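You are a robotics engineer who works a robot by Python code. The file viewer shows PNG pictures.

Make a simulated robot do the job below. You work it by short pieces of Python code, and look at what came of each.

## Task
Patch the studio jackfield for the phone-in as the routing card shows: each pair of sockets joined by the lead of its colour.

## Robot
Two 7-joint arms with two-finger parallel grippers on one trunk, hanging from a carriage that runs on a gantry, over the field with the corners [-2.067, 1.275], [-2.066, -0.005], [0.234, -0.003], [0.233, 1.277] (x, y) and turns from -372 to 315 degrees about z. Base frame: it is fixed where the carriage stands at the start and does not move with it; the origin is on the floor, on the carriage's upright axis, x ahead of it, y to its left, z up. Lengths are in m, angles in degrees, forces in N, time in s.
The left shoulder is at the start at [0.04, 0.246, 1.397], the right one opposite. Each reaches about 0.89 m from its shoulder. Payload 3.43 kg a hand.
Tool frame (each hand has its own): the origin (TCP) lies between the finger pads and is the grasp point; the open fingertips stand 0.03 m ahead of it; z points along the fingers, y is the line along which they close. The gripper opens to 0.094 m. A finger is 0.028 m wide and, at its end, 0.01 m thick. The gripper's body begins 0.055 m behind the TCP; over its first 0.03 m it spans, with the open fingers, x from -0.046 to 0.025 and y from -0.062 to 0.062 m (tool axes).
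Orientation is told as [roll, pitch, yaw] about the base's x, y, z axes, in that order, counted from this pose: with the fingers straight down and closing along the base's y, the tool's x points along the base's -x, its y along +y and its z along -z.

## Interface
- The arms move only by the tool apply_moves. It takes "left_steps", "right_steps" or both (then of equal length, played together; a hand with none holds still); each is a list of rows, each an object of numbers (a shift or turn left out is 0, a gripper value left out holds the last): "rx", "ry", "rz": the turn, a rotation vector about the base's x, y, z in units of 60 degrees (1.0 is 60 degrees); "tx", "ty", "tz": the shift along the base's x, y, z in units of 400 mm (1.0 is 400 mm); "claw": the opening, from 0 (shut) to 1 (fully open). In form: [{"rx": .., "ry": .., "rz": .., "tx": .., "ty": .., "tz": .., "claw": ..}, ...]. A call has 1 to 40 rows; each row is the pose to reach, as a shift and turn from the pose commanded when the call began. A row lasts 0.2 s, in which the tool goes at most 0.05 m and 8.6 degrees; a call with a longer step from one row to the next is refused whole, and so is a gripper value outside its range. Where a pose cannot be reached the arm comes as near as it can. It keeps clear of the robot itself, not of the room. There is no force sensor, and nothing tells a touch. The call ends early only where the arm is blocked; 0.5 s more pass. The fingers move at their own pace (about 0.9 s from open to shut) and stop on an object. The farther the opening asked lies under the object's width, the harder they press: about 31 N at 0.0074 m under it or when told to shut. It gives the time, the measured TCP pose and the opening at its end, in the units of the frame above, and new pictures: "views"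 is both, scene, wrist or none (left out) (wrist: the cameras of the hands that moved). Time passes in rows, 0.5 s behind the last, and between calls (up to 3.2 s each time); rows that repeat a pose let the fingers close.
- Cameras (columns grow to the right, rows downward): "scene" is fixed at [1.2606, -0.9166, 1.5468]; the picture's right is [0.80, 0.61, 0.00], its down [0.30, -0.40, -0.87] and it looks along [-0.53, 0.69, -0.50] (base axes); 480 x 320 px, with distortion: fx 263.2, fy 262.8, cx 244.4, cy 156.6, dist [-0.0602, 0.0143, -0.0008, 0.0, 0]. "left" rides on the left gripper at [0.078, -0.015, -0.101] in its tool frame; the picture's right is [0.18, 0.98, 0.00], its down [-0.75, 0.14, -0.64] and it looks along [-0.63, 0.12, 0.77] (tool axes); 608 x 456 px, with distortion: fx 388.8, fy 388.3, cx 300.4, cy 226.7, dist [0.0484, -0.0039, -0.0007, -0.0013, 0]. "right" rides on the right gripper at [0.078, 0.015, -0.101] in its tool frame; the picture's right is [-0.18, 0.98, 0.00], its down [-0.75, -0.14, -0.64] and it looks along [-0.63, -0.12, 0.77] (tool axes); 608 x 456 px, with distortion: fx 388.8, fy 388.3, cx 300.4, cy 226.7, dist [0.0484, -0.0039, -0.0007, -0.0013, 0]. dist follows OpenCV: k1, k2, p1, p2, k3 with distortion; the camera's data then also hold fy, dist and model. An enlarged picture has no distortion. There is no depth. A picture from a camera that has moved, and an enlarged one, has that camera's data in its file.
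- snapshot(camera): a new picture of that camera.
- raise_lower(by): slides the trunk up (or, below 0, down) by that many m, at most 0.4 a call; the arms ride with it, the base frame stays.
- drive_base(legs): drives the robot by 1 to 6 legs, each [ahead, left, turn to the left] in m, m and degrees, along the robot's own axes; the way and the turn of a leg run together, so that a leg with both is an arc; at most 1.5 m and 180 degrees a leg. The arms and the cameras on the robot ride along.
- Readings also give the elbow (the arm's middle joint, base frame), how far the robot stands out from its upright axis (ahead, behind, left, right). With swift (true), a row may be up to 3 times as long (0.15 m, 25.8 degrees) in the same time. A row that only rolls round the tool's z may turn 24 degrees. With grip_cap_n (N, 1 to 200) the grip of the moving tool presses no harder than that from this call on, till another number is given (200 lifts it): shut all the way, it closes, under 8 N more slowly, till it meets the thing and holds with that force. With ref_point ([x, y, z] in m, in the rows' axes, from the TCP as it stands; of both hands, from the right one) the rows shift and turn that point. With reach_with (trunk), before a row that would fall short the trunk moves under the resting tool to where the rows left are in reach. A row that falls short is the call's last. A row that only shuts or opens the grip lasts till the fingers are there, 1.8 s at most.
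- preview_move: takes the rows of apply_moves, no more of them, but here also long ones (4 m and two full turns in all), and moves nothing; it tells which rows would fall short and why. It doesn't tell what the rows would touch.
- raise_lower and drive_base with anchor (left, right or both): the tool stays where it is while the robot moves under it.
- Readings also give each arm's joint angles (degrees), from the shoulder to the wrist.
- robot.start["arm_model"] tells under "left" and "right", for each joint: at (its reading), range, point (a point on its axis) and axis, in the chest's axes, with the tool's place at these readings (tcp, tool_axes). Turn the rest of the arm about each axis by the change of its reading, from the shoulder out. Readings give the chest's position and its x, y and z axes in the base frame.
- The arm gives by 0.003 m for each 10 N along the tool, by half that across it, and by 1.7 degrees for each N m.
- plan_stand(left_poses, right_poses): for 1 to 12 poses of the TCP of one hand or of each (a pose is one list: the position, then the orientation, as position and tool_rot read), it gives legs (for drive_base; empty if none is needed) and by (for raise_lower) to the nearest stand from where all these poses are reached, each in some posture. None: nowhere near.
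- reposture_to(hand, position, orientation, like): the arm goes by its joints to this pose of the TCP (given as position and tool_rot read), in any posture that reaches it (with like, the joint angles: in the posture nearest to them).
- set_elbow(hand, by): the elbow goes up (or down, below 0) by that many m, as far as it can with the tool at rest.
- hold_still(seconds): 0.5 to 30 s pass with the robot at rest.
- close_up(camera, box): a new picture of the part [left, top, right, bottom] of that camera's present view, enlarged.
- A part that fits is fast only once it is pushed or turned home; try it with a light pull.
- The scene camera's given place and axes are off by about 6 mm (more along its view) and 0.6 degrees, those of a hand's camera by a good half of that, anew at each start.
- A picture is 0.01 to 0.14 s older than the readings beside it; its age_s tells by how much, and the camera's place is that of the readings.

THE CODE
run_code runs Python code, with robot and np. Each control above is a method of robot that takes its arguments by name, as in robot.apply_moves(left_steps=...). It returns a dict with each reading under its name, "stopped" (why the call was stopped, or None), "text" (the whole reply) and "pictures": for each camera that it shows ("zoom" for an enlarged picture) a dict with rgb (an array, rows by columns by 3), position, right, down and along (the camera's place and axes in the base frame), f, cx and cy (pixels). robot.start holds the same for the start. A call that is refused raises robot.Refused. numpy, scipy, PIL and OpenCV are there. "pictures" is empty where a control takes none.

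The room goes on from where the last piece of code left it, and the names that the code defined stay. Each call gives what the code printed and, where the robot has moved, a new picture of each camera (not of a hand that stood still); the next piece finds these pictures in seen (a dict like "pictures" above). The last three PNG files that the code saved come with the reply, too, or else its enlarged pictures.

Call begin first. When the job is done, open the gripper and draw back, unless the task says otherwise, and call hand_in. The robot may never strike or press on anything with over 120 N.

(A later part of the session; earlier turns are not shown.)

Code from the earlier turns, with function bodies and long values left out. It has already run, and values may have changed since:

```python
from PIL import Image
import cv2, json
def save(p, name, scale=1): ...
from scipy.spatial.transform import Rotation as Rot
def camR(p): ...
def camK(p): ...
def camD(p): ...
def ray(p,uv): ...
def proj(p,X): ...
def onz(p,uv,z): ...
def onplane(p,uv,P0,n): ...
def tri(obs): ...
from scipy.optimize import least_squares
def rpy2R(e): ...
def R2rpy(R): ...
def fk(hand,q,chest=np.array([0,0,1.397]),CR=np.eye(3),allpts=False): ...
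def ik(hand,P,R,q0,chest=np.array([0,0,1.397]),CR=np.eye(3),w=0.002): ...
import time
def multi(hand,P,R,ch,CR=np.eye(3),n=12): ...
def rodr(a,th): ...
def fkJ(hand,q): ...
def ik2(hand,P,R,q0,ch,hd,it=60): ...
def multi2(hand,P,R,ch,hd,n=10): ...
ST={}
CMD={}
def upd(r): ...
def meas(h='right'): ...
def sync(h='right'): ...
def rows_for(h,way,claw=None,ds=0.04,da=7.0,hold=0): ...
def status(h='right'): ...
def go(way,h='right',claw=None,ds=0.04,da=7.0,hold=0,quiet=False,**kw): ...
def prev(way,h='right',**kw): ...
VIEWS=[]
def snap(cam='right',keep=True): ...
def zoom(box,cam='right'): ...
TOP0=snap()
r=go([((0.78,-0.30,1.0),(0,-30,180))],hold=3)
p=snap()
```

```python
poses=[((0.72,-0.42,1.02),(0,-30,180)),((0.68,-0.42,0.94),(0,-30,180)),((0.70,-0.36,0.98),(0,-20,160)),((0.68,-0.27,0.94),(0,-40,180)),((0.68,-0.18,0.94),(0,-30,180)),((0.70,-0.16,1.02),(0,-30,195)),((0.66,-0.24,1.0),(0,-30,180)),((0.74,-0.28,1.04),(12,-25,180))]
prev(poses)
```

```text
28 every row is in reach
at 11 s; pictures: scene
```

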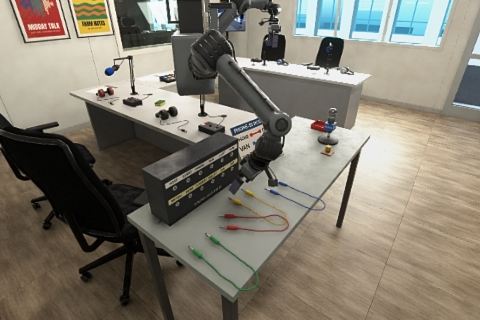

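```python
SV=[]
for ps in poses:
    go([ps],hold=3)
    p=snap();VIEWS.append(p);p['cmd']=CMD['right']
    print('   cam in tool',p['R'].T@(p['position']-p['tcp']),' by cmd',CMD['right'][1].T@(p['position']-CMD['right'][0]), ST['right_elbow'])
def sheet(ims,name,cols=3):
    ims=[i['rgb'] if isinstance(i,dict) else i for i in ims]
    h=max(i.shape[0] for i in ims);w=max(i.shape[1] for i in ims);rows=(len(ims)+cols-1)//cols
    o=np.zeros((h*rows,w*cols,3),np.uint8)
    for k,i in enumerate(ims): o[(k//cols)*h:(k//cols)*h+i.shape[0],(k%cols)*w:(k%cols)*w+i.shape[1]]=i
    Image.fromarray(o).save(name)
sheet(VIEWS,'views.png')
```

```text
right t 12.9 pos [ 0.7237 -0.4195  1.0207] rot [-0.1, -29.7, 180.0] w 0.0939 err mm [3.7 0.5 0.7] deg [ 0.09 -0.3  -0.05] q [  8 121 -79  98 -47  42 -59] chest z 1.3337
   cam in tool [ 0.0775  0.014  -0.1007]  by cmd [ 0.0798  0.0137 -0.1036] [0.6617, -0.3496, 1.4802]
right t 14.2 pos [ 0.6817 -0.4219  0.9415] rot [-0.1, -29.7, 180.0] w 0.0939 err mm [ 1.7 -1.9  1.5] deg [ 0.09 -0.3  -0.05] q [ 11 113 -88  99 -38  34 -54] chest z 1.3336
   cam in tool [ 0.0768  0.0116 -0.1014]  by cmd [ 0.077   0.0137 -0.1039] [0.6734, -0.3629, 1.437]
right t 15.7 pos [ 0.7014 -0.3589  0.9812] rot [0.1, -20.0, 159.9] w 0.0939 err mm [1.4 1.1 1.2] deg [-0.09  0.03 -0.07] q [ 22 124 -89 112 -33  29 -30] chest z 1.3337
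   cam in tool [ 0.0776  0.0152 -0.1007]  by cmd [ 0.0781  0.0137 -0.1022] [0.6259, -0.3781, 1.4837]
right t 17.4 pos [ 0.6801 -0.2695  0.9403] rot [0.1, -39.9, -180.0] w 0.0939 err mm [0.1 0.5 0.3] deg [-0.08 -0.1   0.06] q [ 11 104 -64 106 -62  32 -43] chest z 1.3319
   cam in tool [ 0.0767  0.0148 -0.1014]  by cmd [ 0.0764  0.0141 -0.1018] [0.699, -0.3582, 1.3859]
right t 18.9 pos [ 0.6802 -0.1791  0.9415] rot [0.1, -29.9, -179.8] w 0.0939 err mm [0.2 0.9 1.5] deg [-0.09 -0.1   0.25] q [ 16 101 -58 117 -61  19 -26] chest z 1.3319
   cam in tool [ 0.0757  0.0152 -0.1003]  by cmd [ 0.075   0.0137 -0.1019] [0.6993, -0.3568, 1.3741]
right t 20.2 pos [ 0.7023 -0.1593  1.0205] rot [0.0, -29.9, -165.1] w 0.0939 err mm [2.3 0.7 0.5] deg [ 0.03 -0.1  -0.1 ] q [ 14 101 -38 120 -81  23 -35] chest z 1.3322
   cam in tool [ 0.0761  0.0149 -0.1028]  by cmd [ 0.0777  0.0151 -0.1046] [0.7009, -0.3512, 1.3833]
right t 21.5 pos [ 0.6609 -0.2375  1.0003] rot [-0.1, -29.8, 180.1] w 0.0939 err mm [0.9 2.5 0.3] deg [ 0.09 -0.2   0.05] q [ 16 118 -65 125 -52  26 -30] chest z 1.3336
   cam in tool [ 0.0758  0.0146 -0.1016]  by cmd [ 0.0761  0.0121 -0.1026] [0.6627, -0.3657, 1.4651]
right t 22.8 pos [ 0.7402 -0.277   1.0422] rot [11.7, -24.8, -179.8] w 0.0939 err mm [0.2 3.  2.2] deg [ 0.27 -0.2   0.07] q [  9 119 -51 116 -67  26 -38] chest z 1.3336
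   cam in tool [ 0.0781  0.0136 -0.1015]  by cmd [ 0.0769  0.0113 -0.1044] [0.6692, -0.3414, 1.4763]
at 23 s; pictures: scene, right, views.png
```

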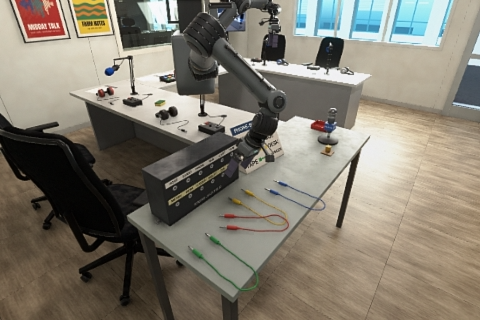

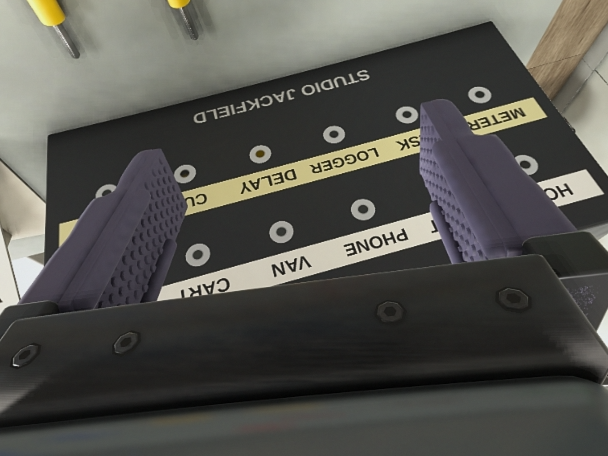

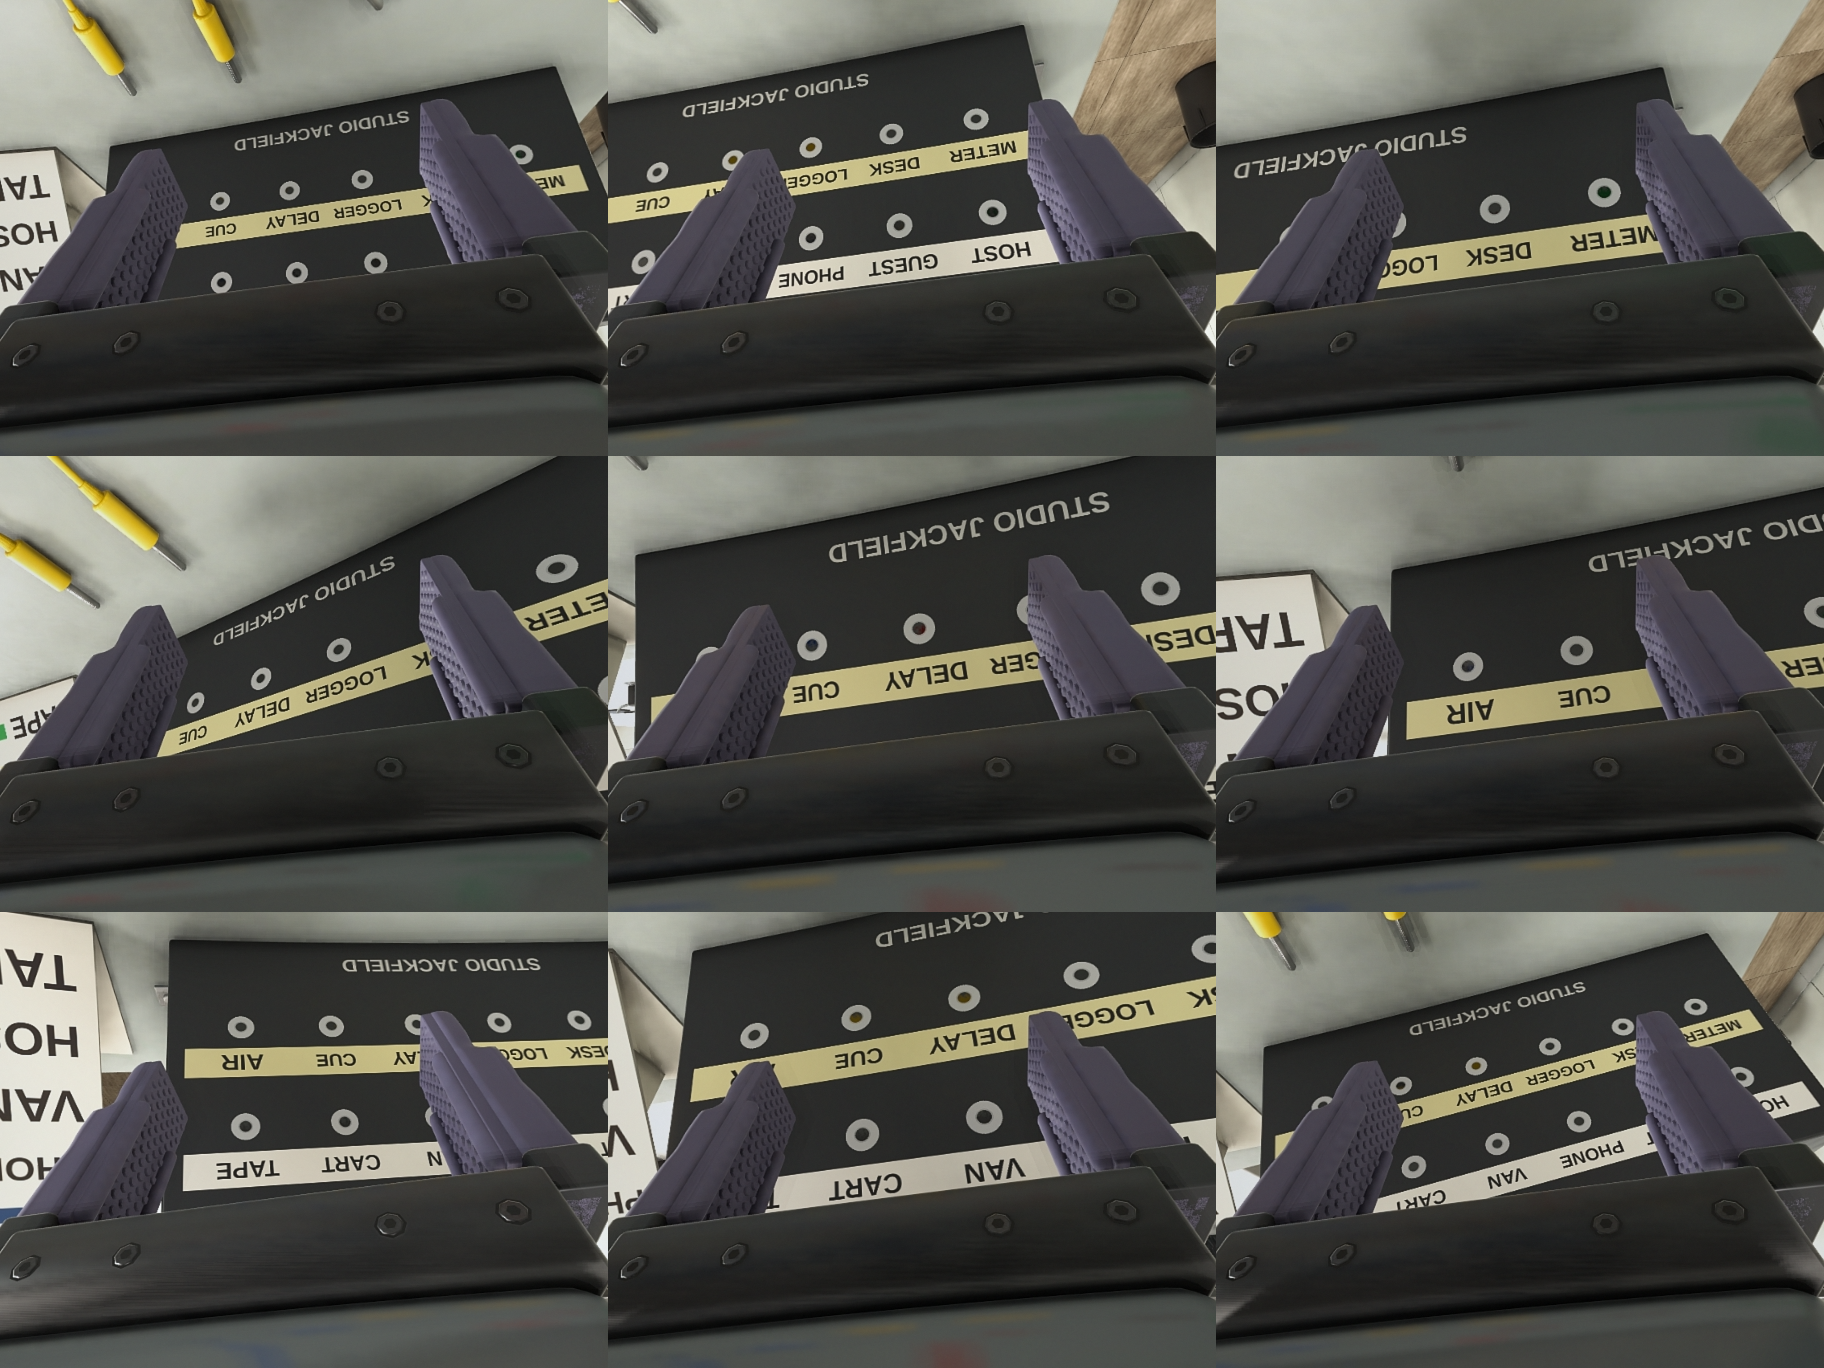

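```python
def rings(p,up=4,amin=120):
    im=p['rgb'].astype(np.float32)
    g=cv2.resize(im.min(2),None,fx=up,fy=up,interpolation=cv2.INTER_CUBIC)
    out=[]
    for th in [85]:
        b=(g>th).astype(np.uint8)
        cs,hi=cv2.findContours(b,cv2.RETR_CCOMP,cv2.CHAIN_APPROX_NONE)
        for i,c in enumerate(cs):
            if hi[0][i][3]!=-1 or hi[0][i][2]==-1 or len(c)<40: continue
            A=cv2.contourArea(c)/up**2
            if A<amin or A>20000: continue
            (x,y),(a,b_),an=cv2.fitEllipse(c)
            Ae=np.pi*a*b_/4/up**2
            t=np.radians(an);d=c[:,0]-[x,y];u=(d@[np.cos(t),np.sin(t)])/(a/2);v=(d@[-np.sin(t),np.cos(t)])/(b_/2)
            dev=np.std(np.hypot(u,v))
            if dev<0.018 and min(a,b_)/max(a,b_)>0.45:
                out.append(((x+.5)/up-.5,(y+.5)/up-.5,a/up,b_/up,dev,(c[:,0]+.5)/up-.5))
    return out
OBS=[]
for k,p in enumerate(VIEWS):
    for g in rings(p):
        X=onplane(p,g[:2],[0.595,0,0],np.array([1.,0,0]))
        print(k,np.round(g[:5],2),X)
```

```text
0 [221.04 282.25  20.23  22.74   0.01] [ 0.595  -0.2069  0.9759]
0 [296.41 272.53  21.5   22.49   0.02] [ 0.595 -0.27   0.976]
0 [375.31 262.47  22.1   23.39   0.02] [ 0.595  -0.3331  0.9761]
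0 [219.63 200.85  17.73  20.65   0.01] [ 0.595  -0.2071  0.9022]
0 [289.21 190.22  18.44  20.67   0.01] [ 0.595  -0.2702  0.9023]
0 [361.76 179.02  19.04  21.39   0.01] [ 0.595  -0.3333  0.9024]
1 [202.64 237.77  22.83  26.33   0.01] [ 0.595  -0.3327  0.9743]
1 [291.   225.21  24.37  26.3    0.01] [ 0.595  -0.3959  0.9744]
1 [384.22 211.9   25.37  27.97   0.01] [ 0.595  -0.4592  0.9746]
1 [ 49.03 171.97  17.66  24.19   0.01] [ 0.595  -0.2067  0.9003]
1 [202.33 147.14  19.6   23.88   0.01] [ 0.595  -0.3329  0.9004]
1 [282.9  133.55  20.18  24.17   0.01] [ 0.595  -0.396   0.9005]
1 [367.66 118.74  21.27  25.25   0.01] [ 0.595  -0.4593  0.9005]
2 [278.4  208.48  27.79  30.7    0.01] [ 0.595  -0.396   0.9012]
2 [387.9  192.09  29.19  32.71   0.01] [ 0.595  -0.4587  0.9013]
3 [195.16 246.41  14.66  23.15   0.01] [ 0.595  -0.2066  0.9005]
3 [260.59 222.31  17.51  24.75   0.01] [ 0.595  -0.2699  0.9004]
3 [338.46 193.48  20.7   27.06   0.01] [ 0.595  -0.3332  0.9004]
3 [556.6  112.13  27.27  42.97   0.01] [ 0.595  -0.4599  0.9003]
4 [203.66 189.19  28.8   31.09   0.01] [ 0.595  -0.206   0.8992]
4 [310.77 172.28  30.32  31.82   0.01] [ 0.595  -0.2688  0.8993]
4 [552.1  132.41  33.09  38.94   0.01] [ 0.595  -0.3947  0.8993]
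4 [396.18  65.28  19.47  21.55   0.01] [ 0.595  -0.3246  0.8452]
5 [251.62 210.22  27.57  30.94   0.01] [ 0.595  -0.1417  0.9012]
5 [360.25 194.02  28.91  32.12   0.01] [ 0.595  -0.2042  0.9012]
5 [559.07  74.38  17.37  23.83   0.02] [ 0.595  -0.3221  0.8475]
6 [245.14 214.18  26.84  29.4    0.01] [ 0.595  -0.1402  0.9766]
6 [344.38 209.68  25.14  28.04   0.01] [ 0.595  -0.2031  0.9767]
6 [240.51 114.89  21.95  26.64   0.01] [ 0.595  -0.1403  0.9028]
6 [330.84 113.82  21.06  25.43   0.01] [ 0.595  -0.2032  0.903 ]
6 [498.81 110.21  18.84  25.31   0.01] [ 0.595  -0.3291  0.9032]
6 [578.82 107.91  17.88  25.73   0.01] [ 0.595  -0.3921  0.9033]
6 [472.18  52.63  11.51  15.47   0.02] [ 0.595  -0.3221  0.849 ]
7 [253.93 222.44  30.97  34.51   0.01] [ 0.595  -0.2044  0.9758]
7 [375.89 204.78  32.97  36.48   0.01] [ 0.595  -0.2671  0.9758]
7 [146.1  123.24  23.42  30.29   0.01] [ 0.595  -0.142   0.9025]
7 [247.85 105.45  24.8   30.58   0.01] [ 0.595  -0.2046  0.9026]
7 [355.78  85.58  26.15  32.18   0.01] [ 0.595  -0.2672  0.9026]
7 [473.02  62.89  27.23  35.96   0.01] [ 0.595  -0.3298  0.9027]
8 [197.4  254.49  21.63  25.52   0.01] [ 0.595  -0.2043  0.9764]
8 [280.94 231.58  21.81  24.26   0.01] [ 0.595  -0.2673  0.9764]
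8 [362.6  209.14  21.31  24.35   0.01] [ 0.595  -0.3304  0.9763]
8 [184.41 173.45  17.67  22.67   0.01] [ 0.595  -0.2044  0.9028]
8 [259.84 153.78  17.7   21.85   0.01] [ 0.595  -0.2674  0.9028]
8 [333.58 134.09  17.48  21.9    0.01] [ 0.595  -0.3304  0.9027]
8 [406.47 114.41  17.05  22.46   0.01] [ 0.595  -0.3934  0.9027]
8 [479.29  94.44  16.38  23.36   0.01] [ 0.595  -0.4566  0.9026]
at 23 s; pictures: none, as the robot has not moved
```

```python
TOPN=['HOST','GUEST','PHONE','VAN','CART','TAPE'];BOTN=['METER','DESK','LOGGER','DELAY','CUE','AIR']
G=np.array([0.595,-0.2995,0.902,0.,0.063,0.074,0.009])
def faceR(G): return rodr(np.array([0,0,1.]),G[3])
def sock(i,j,G_=None):
    g=G if G_ is None else G_
    return g[:3]+faceR(g)@np.array([0,(i-2.5)*g[4],j*g[5]])
def SOCK(n): return sock(TOPN.index(n),1) if n in TOPN else sock(BOTN.index(n),0)
def ringobs(p,tol=0.008,**kw):
    o=[]
    for g in rings(p,**kw):
        X=onplane(p,g[:2],G[:3],faceR(G)[:,0])
        d,i,j=min((np.linalg.norm(X-sock(i,j)),i,j) for i in range(6) for j in range(2))
        if d<tol:
            c=g[5][::max(1,len(g[5])//16)]
            o.append((i,j,cv2.undistortPoints(c[:,None].astype(float),camK(p),camD(p))[:,0]))
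    return o
OBS=[ringobs(p) for p in VIEWS]
def rv2R(v): return cv2.Rodrigues(np.array(v,float))[0]
def ringres(C,R,obs,g):
    FR=faceR(g);n=FR[:,0];out=[]
    for i,j,c in obs:
        d=np.c_[c,np.ones(len(c))]@R.T;s=sock(i,j,g)
        t=((s-C)@n)/(d@n);X=C+d*t[:,None]
        out.append((np.linalg.norm(X-s,axis=1)-g[6])/t*390)
    return np.concatenate(out)
def res(x):
    g=x[:7];m=x[7:13];out=[m[:3]/0.003,m[3:]/np.radians(0.35)]
    for k,p in enumerate(VIEWS):
        e=x[13+6*k:19+6*k];R=camR(p)
        C=p['position']+R@m[:3]+e[:3];R=rv2R(e[3:])@R@rv2R(m[3:])
        out+=[ringres(C,R,OBS[k],g)/0.3,e[:3]/0.001,e[3:]/np.radians(0.12)]
    return np.concatenate(out)
s=least_squares(res,np.r_[G,np.zeros(6+6*len(VIEWS))],x_scale=0.001)
cov=np.linalg.inv(s.jac.T@s.jac);sd=np.sqrt(np.diag(cov))
print(s.x[:7],sd[:7],np.degrees(s.x[3]));print('mount',s.x[7:10]*1000,np.degrees(s.x[10:13]),sd[7:10]*1000,np.degrees(sd[10:13]));print(np.sqrt(np.mean(s.fun**2)))
for k in range(len(VIEWS)): print((s.x[13+6*k:16+6*k]*1000).round(2),np.degrees(s.x[16+6*k:19+6*k]).round(2))
G=s.x[:7].copy();MNT=s.x[7:13].copy()
```

```text
[ 0.5907 -0.3012  0.8993  0.0021  0.0639  0.0748  0.0091] [0.0017 0.0018 0.0024 0.003  0.0002 0.0003 0.    ] 0.11843624749485948
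mount [1.2933 0.5364 0.648 ] [ 0.0714  0.0212 -0.0904] [1.9114 2.3049 1.9646] [0.0872 0.1603 0.0738]
0.513893221727352
[ 0.2   1.13 -0.46] [ 0.06 -0.09 -0.05]
[-0.45 -0.59  0.37] [ 0.05  0.08 -0.03]
[ 0.6  -0.54 -0.13] [-0.02 -0.02  0.02]
[-0.89  0.36  0.45] [-0.07  0.08  0.04]
[0.01 0.39 0.85] [-0.02  0.05 -0.03]
[1.03 0.28 0.38] [ 0.02 -0.04  0.01]
[-0.62  0.31 -1.09] [0.03 0.03 0.06]
[ 0.28 -0.6  -0.22] [0.01 0.02 0.04]
[-0.16 -0.73 -0.15] [-0.04 -0.09 -0.05]
at 23 s; pictures: none, as the robot has not moved
```

```python
def fix(p):
    q=dict(p);R=camR(p);q['position']=p['position']+R@MNT[:3];R=R@rv2R(MNT[3:])
    q['right'],q['down'],q['along']=R[:,0],R[:,1],R[:,2];return q
TV=[]
ps=[((0.88,-0.20,1.08),(0,15,180)),((0.86,-0.42,1.08),(0,15,180))]
prev(ps)
for k in ps:
    go([k],hold=3);TV.append(fix(snap()))
sheet([cv2.resize(t['rgb'],None,fx=1.5,fy=1.5,interpolation=cv2.INTER_CUBIC) for t in TV],'tv.png',2)
z=zoom([215,185,305,245],'scene');save(z,'z.png',2)
```

```text
12 every row is in reach
right t 24.7 pos [ 0.8831 -0.1998  1.0796] rot [0.0, 15.2, 179.8] w 0.0939 err mm [ 3.1  0.2 -0.4] deg [-0.  -0.2 -0.2] q [ 23 122 -51 119 -48   1 -28] chest z 1.3336
right t 26.6 pos [ 0.8612 -0.4203  1.0804] rot [-0.1, 15.1, 179.9] w 0.0939 err mm [ 1.2 -0.3  0.4] deg [ 0.1  -0.1  -0.07] q [ 32 135 -86 105 -26  17 -53] chest z 1.3336
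at 27 s; pictures: scene, right, tv.png, z.png
```

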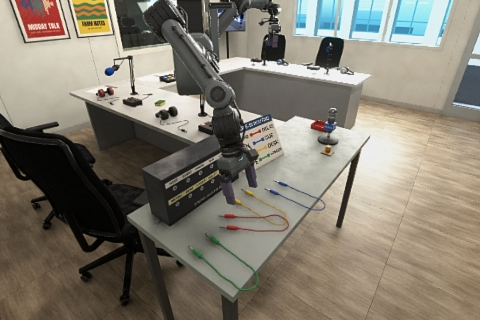

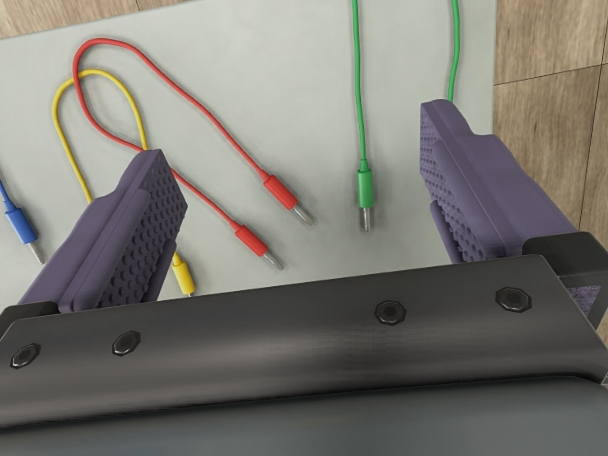

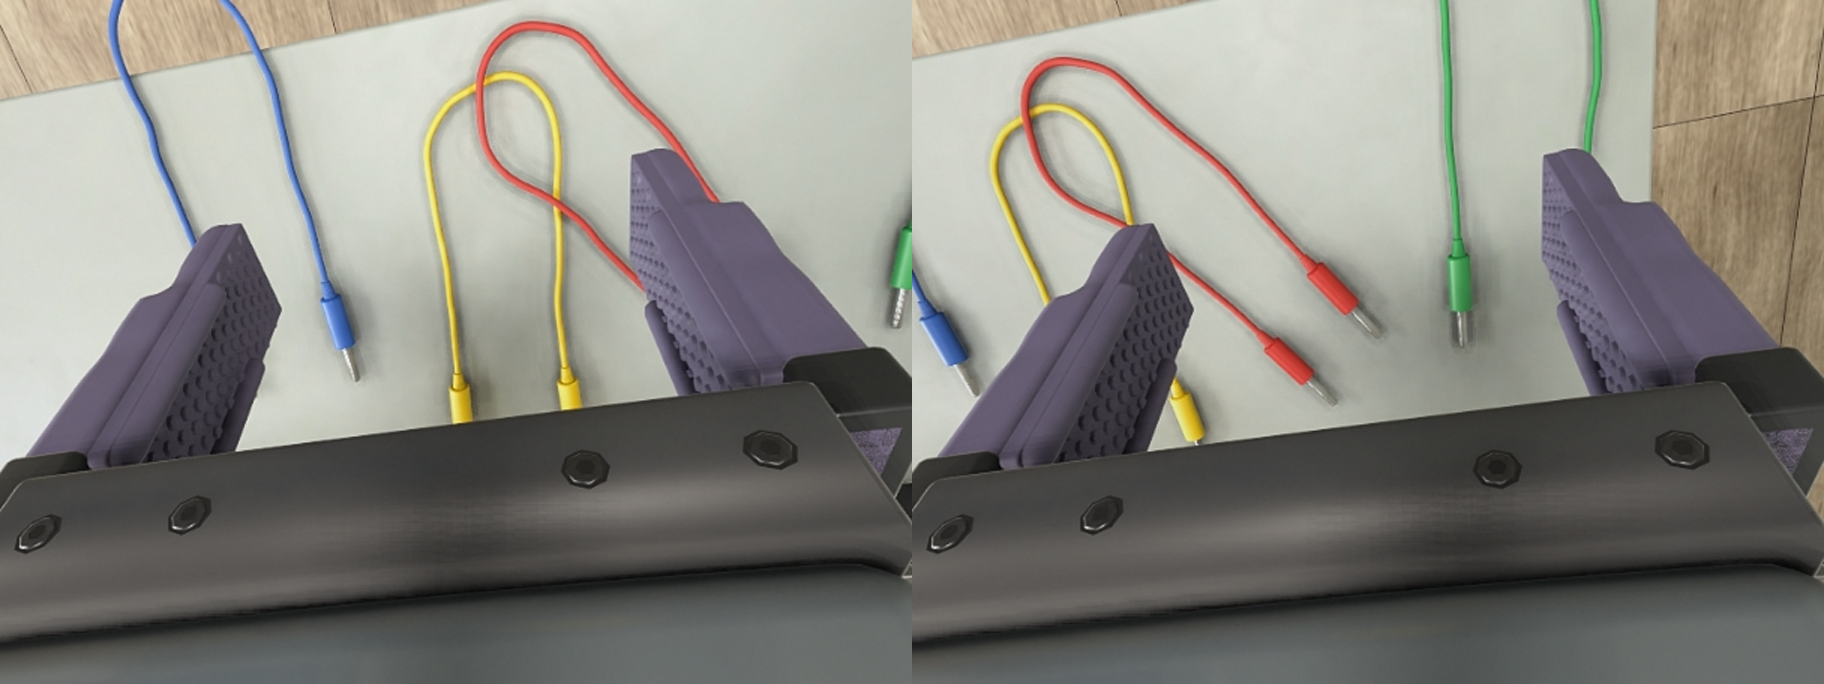

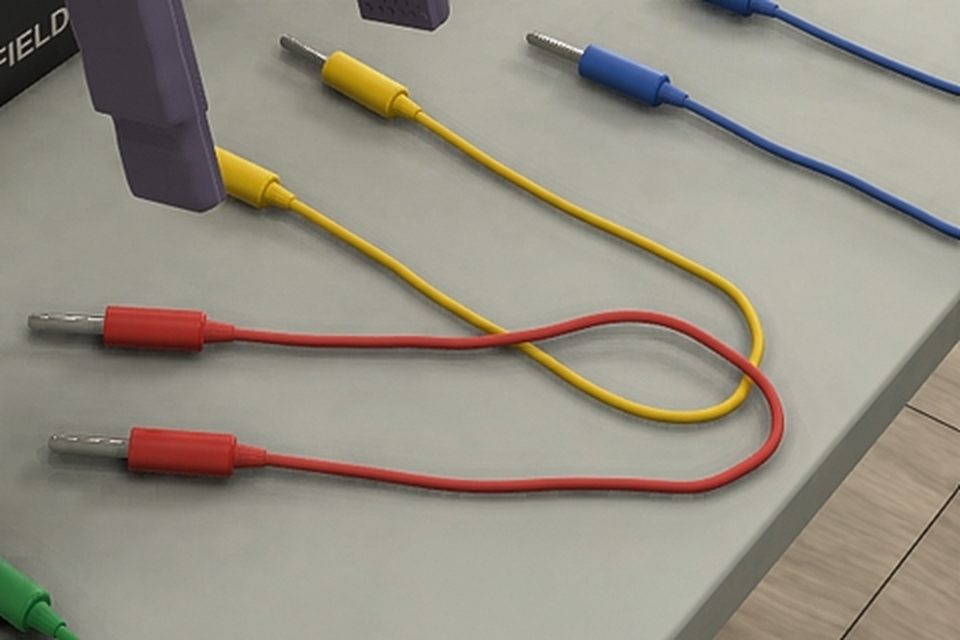

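```python
def ortho(p,z=0.827,xr=(0.58,1.10),yr=(-0.62,0.06),s=1500):
    ys=np.arange(yr[0],yr[1],1/s);xs=np.arange(xr[0],xr[1],1/s)
    Y,X=np.meshgrid(ys,xs);P=np.stack([X,Y,np.full_like(X,z)],-1).reshape(-1,3)
    Xc=(P-p['position'])@camR(p);x=Xc[:,0]/Xc[:,2];y=Xc[:,1]/Xc[:,2];k=camD(p);r2=x*x+y*y;f=1+k[0]*r2+k[1]*r2*r2
    xd=x*f+2*k[2]*x*y+k[3]*(r2+2*x*x);yd=y*f+k[2]*(r2+2*y*y)+2*k[3]*x*y
    u=(xd*p['f']+p['cx']).reshape(X.shape).astype(np.float32);v=(yd*p.get('fy',p['f'])+p['cy']).reshape(X.shape).astype(np.float32)
    u[((Xc[:,2]<0.01)|(r2>2.5)).reshape(X.shape)]=-10
    im=cv2.remap(p['rgb'],u,v,cv2.INTER_CUBIC)
    st=0.05 if s<3000 else 0.01
    for xx in np.arange(np.ceil(xr[0]/st)*st,xr[1],st):
        r_=int(round((xx-xr[0])*s));im[r_:r_+1,::4]=(0,0,0);cv2.putText(im,'%.2f'%xx,(2,r_-2),0,0.4,(255,0,255),1)
    for yy in np.arange(np.ceil(yr[0]/st)*st,yr[1],st):
        c_=int(round((yy-yr[0])*s));im[::4,c_:c_+1]=(0,0,0);cv2.putText(im,'%.2f'%yy,(c_+2,12),0,0.4,(255,0,255),1)
    return im
sheet([ortho(TV[0],s=1200),ortho(TV[1],s=1200),ortho(fix(TOP0),s=1200),ortho(zoom([170,160,350,310],'scene'),s=1200)],'o.png',2)
```

```text
at 27 s; pictures: o.png
```

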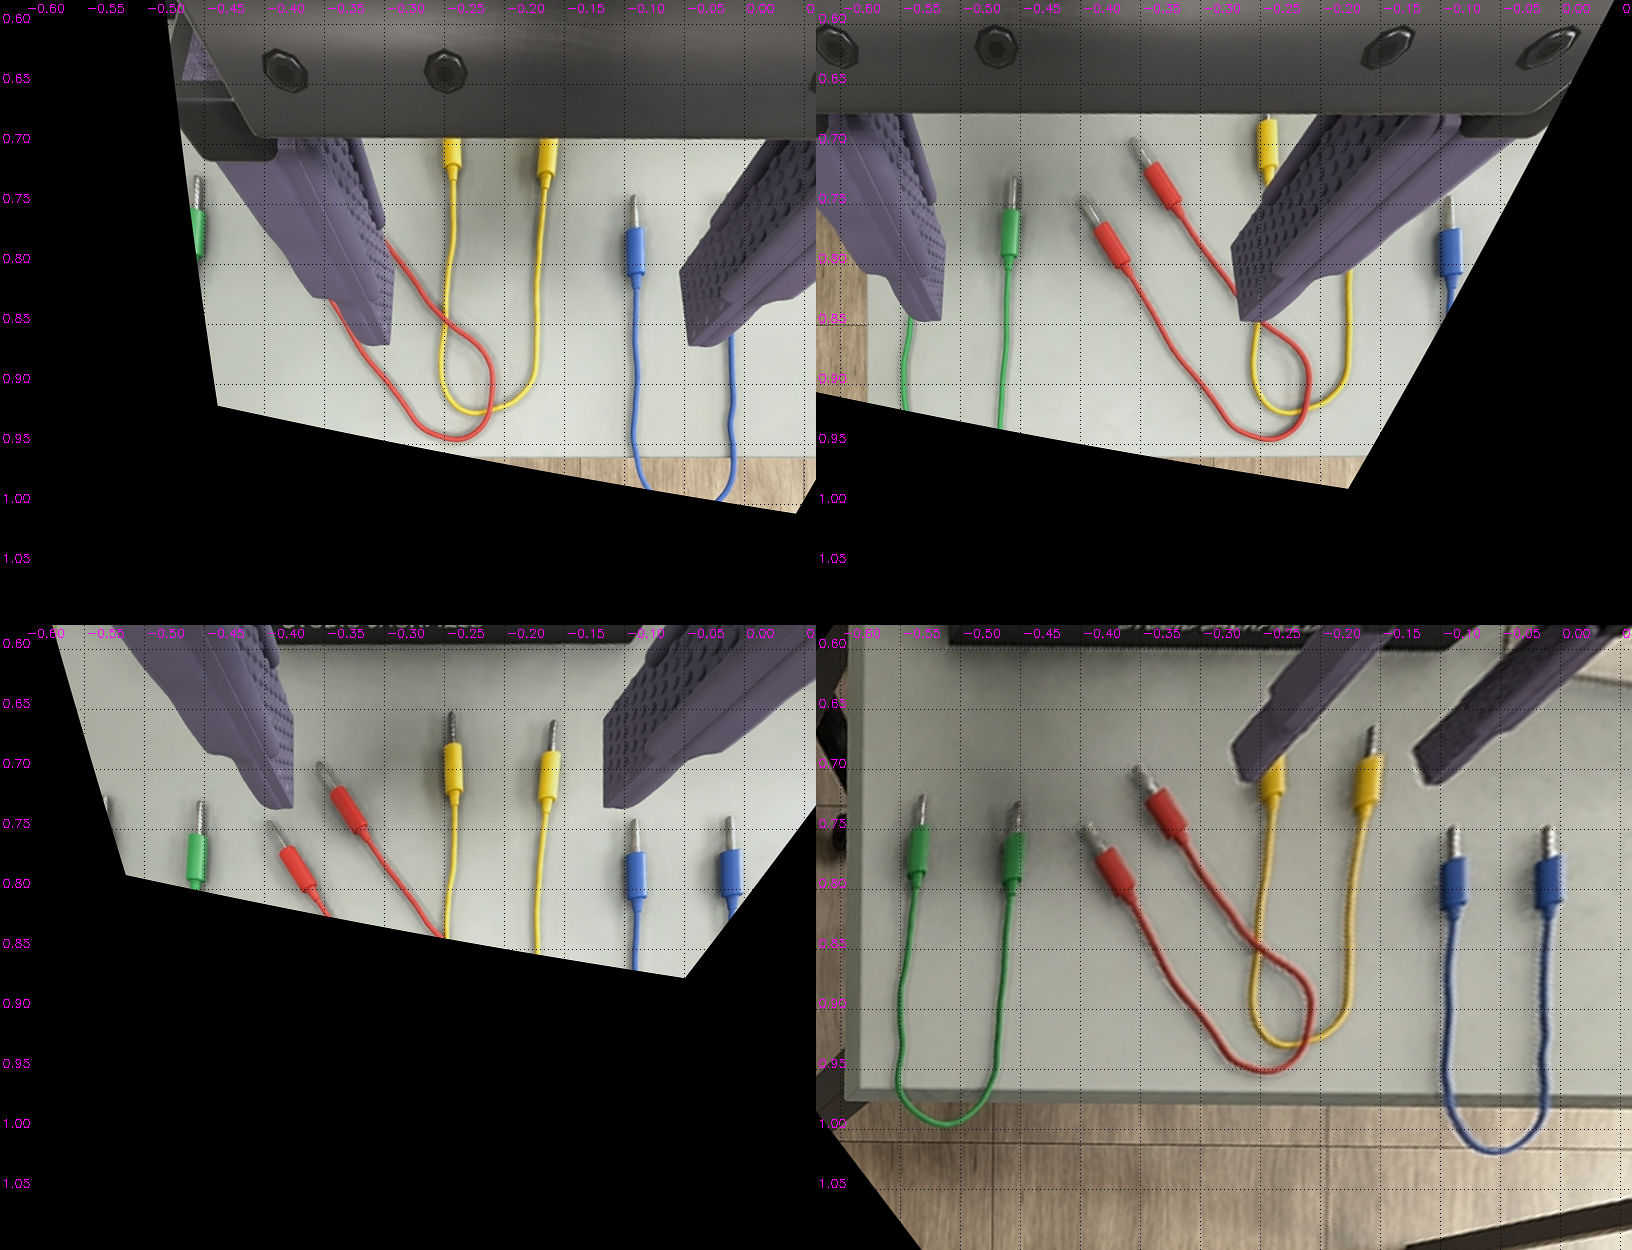

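```python
PV=[]
ps=[((0.79,-0.36,0.90),(0,10,180)),((0.76,-0.32,0.89),(0,-25,212)),((0.74,-0.33,0.90),(0,0,240)),((0.76,-0.36,0.90),(0,-10,150))]
prev(ps)
for k in ps:
    go([k],hold=3);PV.append(fix(snap()))
sheet(PV,'pv.png',2)
```

```text
32 every row is in reach
right t 28.5 pos [ 0.7901 -0.3589  0.8994] rot [-0.4, 10.2, 179.8] w 0.0939 err mm [ 0.1  1.1 -0.6] deg [ 0.39 -0.2  -0.13] q [  36  115 -104  109  -15   -4  -49] chest z 1.3318
right t 30.6 pos [ 0.76   -0.3175  0.8888] rot [-0.4, -24.8, -147.7] w 0.0939 err mm [ 0.   2.5 -1.2] deg [0.41 0.02 0.13] q [ 28  98 -77  96 -64   9 -76] chest z 1.3318
right t 32.5 pos [ 0.7416 -0.3287  0.9008] rot [0.0, 0.0, -119.8] w 0.0939 err mm [1.6 1.3 0.8] deg [0.  0.  0.2] q [  27  114  -95  114  -22   -1 -104] chest z 1.3322
right t 35.8 pos [ 0.762  -0.359   0.9015] rot [-0.1, -10.1, 150.1] w 0.0939 err mm [2.  1.  1.5] deg [0.14 0.04 0.08] q [  38  112 -101  101  -32   17  -22] chest z 1.3326
at 36 s; pictures: scene, right, pv.png
```

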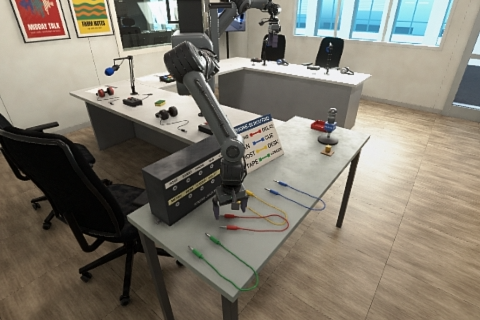

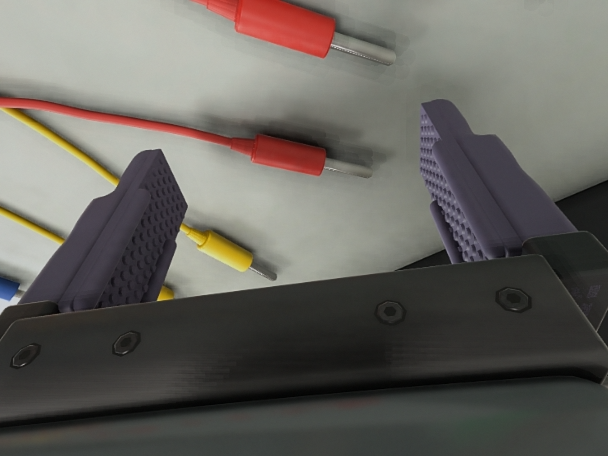

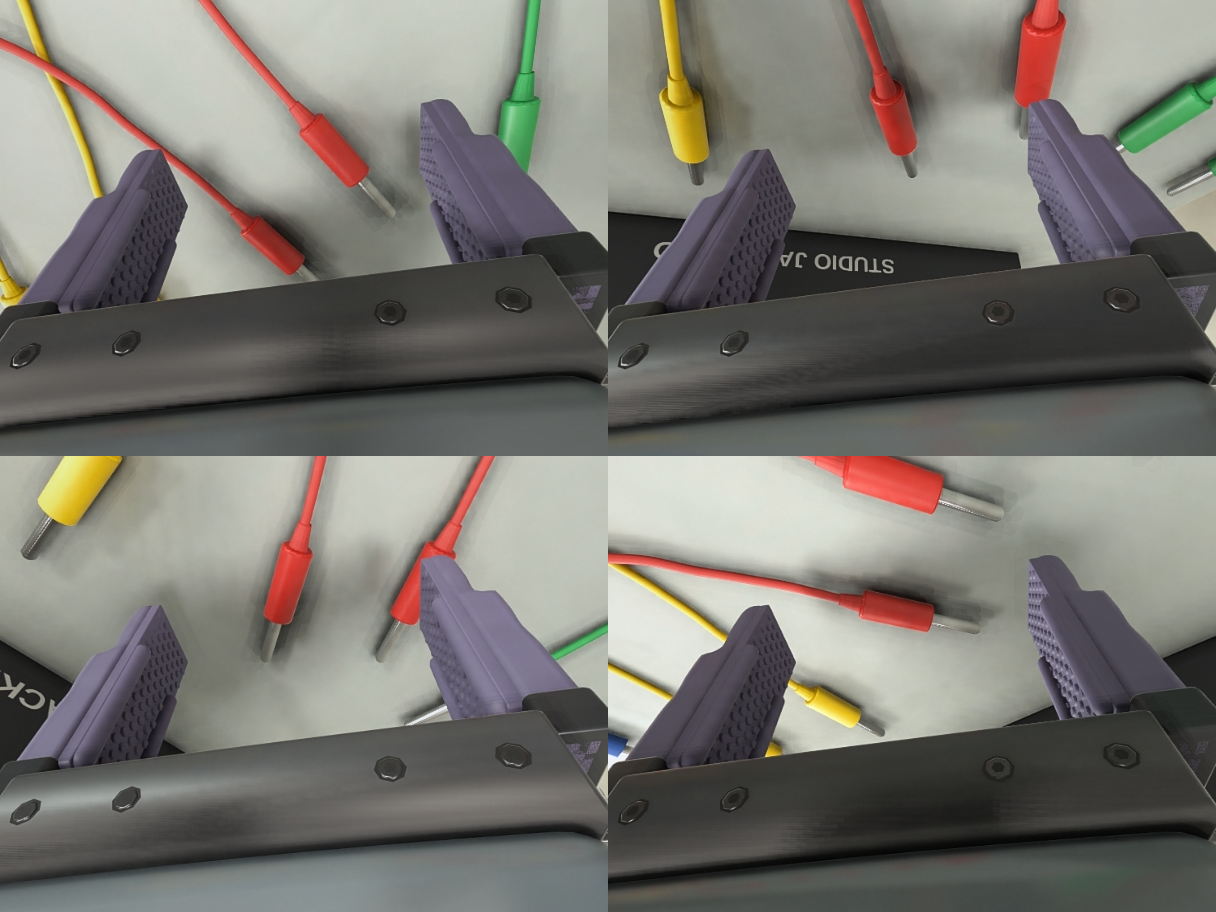

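```python
def colness(rgb,col):
    f=rgb.astype(np.float32);r,g,b=f[...,0],f[...,1],f[...,2];s=r+g+b+30
    if col=='red': return (r-np.maximum(g,b))/s*3.0, 0.42
    if col=='green': return (g-np.maximum(r,b))/s*3.0, 0.26
    if col=='blue': return (b-r)/s*3.0, 0.48
    if col=='yellow': return (np.minimum(r,g)-b)/s*3.0, 0.42
def contour_pts(p,col,up=3):
    c,th=colness(cv2.GaussianBlur(p['rgb'],(0,0),0.6),col)
    c=cv2.resize(c,None,fx=up,fy=up,interpolation=cv2.INTER_CUBIC)
    cs,_=cv2.findContours((c>th).astype(np.uint8),cv2.RETR_EXTERNAL,cv2.CHAIN_APPROX_NONE)
    cs=[k[:,0] for k in cs if len(k)>40]
    if not cs: return np.zeros((0,2))
    pts=(np.vstack(cs)[::2]+.5)/up-.5
    h,w=p['rgb'].shape[:2]
    return pts[(pts[:,0]>2)&(pts[:,1]>2)&(pts[:,0]<w-3)&(pts[:,1]<h-3)]
def axis(az,el): return np.array([np.cos(el)*np.cos(az),np.cos(el)*np.sin(az),np.sin(el)])
def circ(C,u,r,n=48):
    a=np.cross(u,[0,0,1.]);a/=np.linalg.norm(a);b=np.cross(u,a);t=np.linspace(0,2*np.pi,n,endpoint=False)
    return C+r*(np.outer(np.cos(t),a)+np.outer(np.sin(t),b))
from scipy.spatial import ConvexHull
def hull(p,A,B,ra,rb_):
    u=(A-B)/np.linalg.norm(A-B);return ConvexHull(proj(p,np.vstack([circ(A,u,ra),circ(B,u,rb_)])))
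def sdist(H,pts): return (pts@H.equations[:,:2].T+H.equations[:,2]).max(1)
PL=dict(rb=0.0075,Lb=0.038,Lt=0.027,rt=0.0032,Lboot=0.014)
def draw(p,F,u,im=None,sc=3,half=90):
    c=proj(p,F-u*0.01)[0];im=cv2.resize(p['rgb'],None,fx=sc,fy=sc,interpolation=cv2.INTER_CUBIC)
    for H in [hull(p,F,F-u*PL['Lb'],PL['rb'],PL['rb']),ConvexHull(proj(p,np.vstack([circ(F,u,PL['rt'])]+[circ(F+u*(PL['Lt']-PL['rt']+PL['rt']*np.sin(a)),u,PL['rt']*np.cos(a)+1e-5) for a in np.linspace(0,np.pi/2,6)])))]:
        q=((H.points[H.vertices]+.5)*sc-.5);cv2.polylines(im,[np.round(q*16).astype(np.int32)],True,(0,255,255),1,cv2.LINE_AA,4)
    im=cv2.copyMakeBorder(im,half*sc,half*sc,half*sc,half*sc,cv2.BORDER_CONSTANT)
    x,y=np.clip((c*sc).astype(int),0,[im.shape[1]-2*half*sc,im.shape[0]-2*half*sc]);return im[y:y+2*half*sc,x:x+2*half*sc]
def select(p,pts,F,u,gate,rb,Lb):
    d=sdist(hull(p,F,F-u*Lb,rb,rb),pts)
    db=sdist(hull(p,F-u*Lb,F-u*(Lb+0.03),0.0055,0.004),pts)
    return pts[(np.abs(d)<gate)&(db>0)]
def fitplug(views,col,F,az,el=0.,z=None,size=False,gates=(14,7,3,2)):
    PT=[contour_pts(p,col) for p in views];x=np.array([*F,az,el,PL['rb'],PL['Lb']]);x0=x.copy()
    if z is not None: x[2]=z
    for gate in gates:
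        u=axis(x[3],x[4]);sel=[select(p,pt,x[:3],u,gate,x[5],x[6]) for p,pt in zip(views,PT)]
        def f(x):
            u=axis(x[3],x[4]);o=[sdist(hull(p,x[:3],x[:3]-u*x[6],x[5],x[5]),s_) for p,s_ in zip(views,sel) if len(s_)]
            return np.concatenate(o)
        free=[0,1,3]+([2,4] if z is None else [])+([5,6] if size else [])
        def g(y):
            xx=x.copy();xx[free]=y;return f(xx)
        s=least_squares(g,x[free],x_scale=np.array([1e-3,1e-3,1e-3,.03,.03,1e-3,1e-3])[free],loss='cauchy',f_scale=gate/3);x[free]=s.x
    return x,np.sqrt(np.mean(f(x)**2)),[len(s_) for s_ in sel]
x,e,n=fitplug(PV,'red',[0.717,-0.344,0.827],np.radians(213),size=True,gates=(14,7,4,4));print(x,np.degrees(x[3:5]),e,n)
x1,e,n=fitplug([PV[0],PV[1],PV[3]],'red',[0.769,-0.386,0.827],np.radians(211),size=True,gates=(14,7,4,4));print(x1,np.degrees(x1[3:5]),e,n)
PL['rb'],PL['Lb']=x[5],x[6]
for p in PV:
    y,e,n=fitplug([p],'red',x[:3],x[3],z=x[2],size=True);print(y,np.degrees(y[3]),e,n)
sheet([draw(p,x[:3],axis(x[3],x[4])) for p in PV],'fit.png',2)
```

```text
[ 0.7132 -0.3417  0.8228  3.7118  0.0043  0.0078  0.0411] [212.6714   0.2464] 1.4969433183911238 [176, 232, 264, 222]
[ 0.7664 -0.3828  0.8225  3.7017  0.0154  0.0077  0.0378] [212.0945   0.8821] 0.8309766970622718 [222, 277, 267]
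[ 0.7168 -0.3395  0.8228  3.7153  0.      0.0079  0.0368] 212.87169051483428 0.31574880354698004 [198]
[ 0.7112 -0.3413  0.8228  3.7117  0.      0.0077  0.0373] 212.66701385356524 0.37958651508433083 [239]
[ 0.7134 -0.3418  0.8228  3.7122  0.      0.0077  0.0371] 212.69120948890387 0.17809454097080568 [267]
[ 0.7166 -0.34    0.8228  3.7162  0.      0.0078  0.0372] 212.92313855415122 0.3328378300896772 [252]
at 36 s; pictures: fit.png
```

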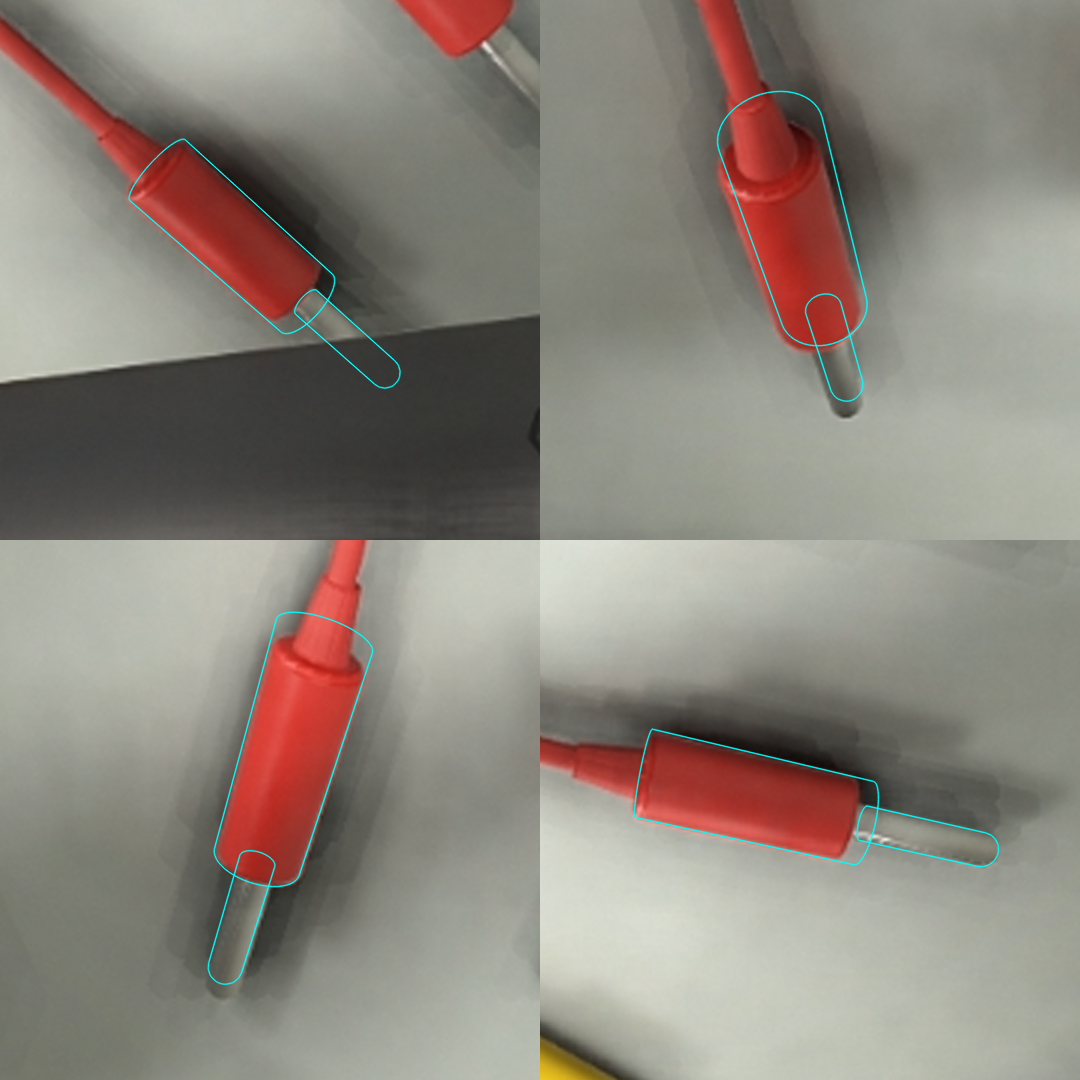

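```python
def unfix(p,M):
    q=dict(p);R=camR(p)@rv2R(M[3:]).T;q['position']=p['position']-R@M[:3];q['right'],q['down'],q['along']=R[:,0],R[:,1],R[:,2];return q
PVr=[unfix(p,MNT) for p in PV]+[unfix(p,MNT) for p in TV]+[TOP0,VIEWS[0],VIEWS[3]]
PL['rb'],PL['Lb']=0.0076,0.0365
plugs={'R2':('red',[0.7145,-0.3405],212.7),'R1':('red',[0.767,-0.383],212),'Y1':('yellow',[0.675,-0.243],182),'G2':('green',[0.753,-0.456],178),'Y2':('yellow',[0.683,-0.162],175),'B1':('blue',[0.767,-0.091],182)}
vis={0:['R2','R1'],1:['R2','Y1'],2:['R2'],3:['R2','R1','Y1'],4:['B1'],5:['R1','R2','G2'],6:['R1','R2','Y1','Y2','B1'],7:['Y1','Y2'],8:['Y1','Y2']}
PO=[];Mfix=MNT.copy()
for k,ns in vis.items():
    p=fix(PVr[k])
    for n in ns:
        col,xy,az=plugs[n];y,e,cnt=fitplug([p],col,[*xy,0.826],np.radians(az),z=0.826,gates=(14,7,3,1.5))
        print(k,n,y[:2],np.degrees(y[3]).round(1),round(e,2),cnt)
        if e<0.7:
            s_=select(p,contour_pts(p,col),y[:3],axis(y[3],0),1.5,PL['rb'],PL['Lb']);PO.append((k,n,s_[::max(1,len(s_)//40)]))
```

```text
0 R2 [ 0.7189 -0.3401] 212.9 0.38 [198]
0 R1 [ 0.7682 -0.3824] 212.1 0.27 [221]
1 R2 [ 0.7149 -0.3395] 212.4 0.4 [237]
1 Y1 [ 0.6777 -0.2421] 181.3 0.6 [252]
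2 R2 [ 0.7147 -0.3405] 212.7 0.21 [266]
3 R2 [ 0.7188 -0.3415] 213.0 0.35 [252]
3 R1 [ 0.768  -0.3835] 211.8 0.26 [262]
3 Y1 [ 0.6815 -0.244 ] 181.6 0.76 [117]
4 B1 [ 0.7727 -0.0937] 181.0 0.55 [67]
5 R1 [ 0.7684 -0.3834] 211.8 0.27 [105]
5 R2 [ 0.7192 -0.3412] 212.7 0.33 [99]
5 G2 [ 0.7562 -0.4573] 176.3 0.2 [131]
6 R1 [ 0.7677 -0.3818] 212.3 0.32 [138]
6 R2 [ 0.7184 -0.3396] 212.9 0.24 [117]
6 Y1 [ 0.6818 -0.2436] 182.0 0.3 [122]
6 Y2 [ 0.6882 -0.161 ] 174.6 0.5 [74]
6 B1 [ 0.7718 -0.0934] 182.0 0.54 [83]
7 Y1 [ 0.6794 -0.2459] 181.4 0.34 [187]
7 Y2 [ 0.6864 -0.1642] 175.8 0.78 [145]
8 Y1 [ 0.6824 -0.2442] 181.7 0.51 [117]
8 Y2 [ 0.6893 -0.1622] 174.9 0.58 [111]
at 36 s; pictures: none, as the robot has not moved
```

```python
names=list(plugs);nV=len(VIEWS);nP=len(PVr)
def posed(p,m,e):
    q=dict(p);R=camR(p);q['position']=p['position']+R@m[:3]+e[:3];R=rv2R(e[3:])@R@rv2R(m[3:]);q['right'],q['down'],q['along']=R[:,0],R[:,1],R[:,2];return q
def res2(x):
    g=x[:7];m=x[7:13];out=[m[:3]/0.003,m[3:]/np.radians(0.35)]
    E=x[13:13+6*(nV+7)].reshape(-1,6);y=x[13+6*(nV+7):]
    out+=[(E[:,:3]/0.0009).ravel(),(E[:,3:]/np.radians(0.1)).ravel()]
    for k,p in enumerate(VIEWS):
        q=posed(p,m,E[k]);out.append(ringres(q['position'],camR(q),OBS[k],g)/0.3)
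    z,rb,Lb=y[:3]
    for k,n,s_ in PO:
        e=E[nV+k] if k<7 else E[0 if k==7 else 3]
        q=posed(PVr[k],m,e);a=y[3+3*names.index(n):][:3];F=np.array([a[0],a[1],z])
        out.append(sdist(hull(q,F,F-axis(a[2],0)*Lb,rb,rb),s_)/0.7)
    return np.concatenate(out)
x0=np.r_[G,MNT,np.zeros(6*(nV+7)),0.826,0.0076,0.0365,np.concatenate([[plugs[n][1][0]+0.003,plugs[n][1][1],np.radians(plugs[n][2])] for n in names])]
t=time.time();s=least_squares(res2,x0,x_scale=0.001,max_nfev=12);print(time.time()-t)
cov=np.linalg.inv(s.jac.T@s.jac);sd=np.sqrt(np.diag(cov))
print(s.x[:7],sd[:7],np.degrees(s.x[3]));print('mount',s.x[7:10]*1000,np.degrees(s.x[10:13]),sd[7:10]*1000,np.degrees(sd[10:13]));print(np.sqrt(np.mean(s.fun**2)))
E=s.x[13:13+6*(nV+7)].reshape(-1,6);print(np.c_[E[:,:3]*1000,np.degrees(E[:,3:])].round(2))
y=s.x[13+6*(nV+7):];print(y[:3],sd[13+6*(nV+7):][:3])
for i,n in enumerate(names): print(n,y[3+3*i:5+3*i],np.degrees(y[5+3*i]))
```

```text
19.237106800079346
[ 0.5894 -0.3029  0.902   0.0019  0.064   0.0748  0.0091] [0.0007 0.0008 0.0011 0.0019 0.0002 0.0002 0.    ] 0.11169734199350201
mount [3.4005 2.8173 0.3785] [-0.0127  0.0454 -0.0723] [0.8101 0.9674 0.721 ] [0.0705 0.099  0.052 ]
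0.510710129628895
[[ 0.34  1.46 -0.45  0.07 -0.1  -0.02]
 [-0.37 -0.67  0.55  0.07  0.05 -0.05]
 [ 0.62 -0.53 -0.11 -0.01 -0.02  0.02]
 [ 0.05 -0.37  0.75 -0.07  0.06 -0.  ]
 [-0.43  0.55  0.76 -0.02  0.04 -0.04]
 [ 1.06  0.54  0.38  0.03 -0.03 -0.  ]
 [-0.97  0.8  -0.92  0.06  0.01  0.05]
 [ 0.31 -0.43 -0.    0.02 -0.    0.02]
 [ 0.06 -0.87 -0.2  -0.02 -0.11 -0.03]
 [-0.53 -0.05  0.28  0.    0.04 -0.01]
 [-0.35 -1.   -0.9  -0.07 -0.03  0.1 ]
 [ 0.77  0.31 -0.17  0.01 -0.03  0.01]
 [-0.09  0.23 -0.04  0.04  0.06 -0.04]
 [-0.39 -0.32 -0.13 -0.03  0.02  0.03]
 [-0.39  0.97  0.05  0.06  0.01  0.  ]
 [ 0.3  -0.6   0.16 -0.06  0.   -0.02]]
[0.8295 0.0075 0.0362] [0.0012 0.     0.0001]
R2 [ 0.7169 -0.3423] 212.78039227886038
R1 [ 0.7658 -0.3841] 211.979162279871
Y1 [ 0.6804 -0.2463] 181.43420636868996
G2 [ 0.7537 -0.4577] 176.32130044188332
Y2 [ 0.6871 -0.1645] 174.66627153048455
B1 [ 0.7704 -0.097 ] 181.86315894580366
at 36 s; pictures: none, as the robot has not moved
```

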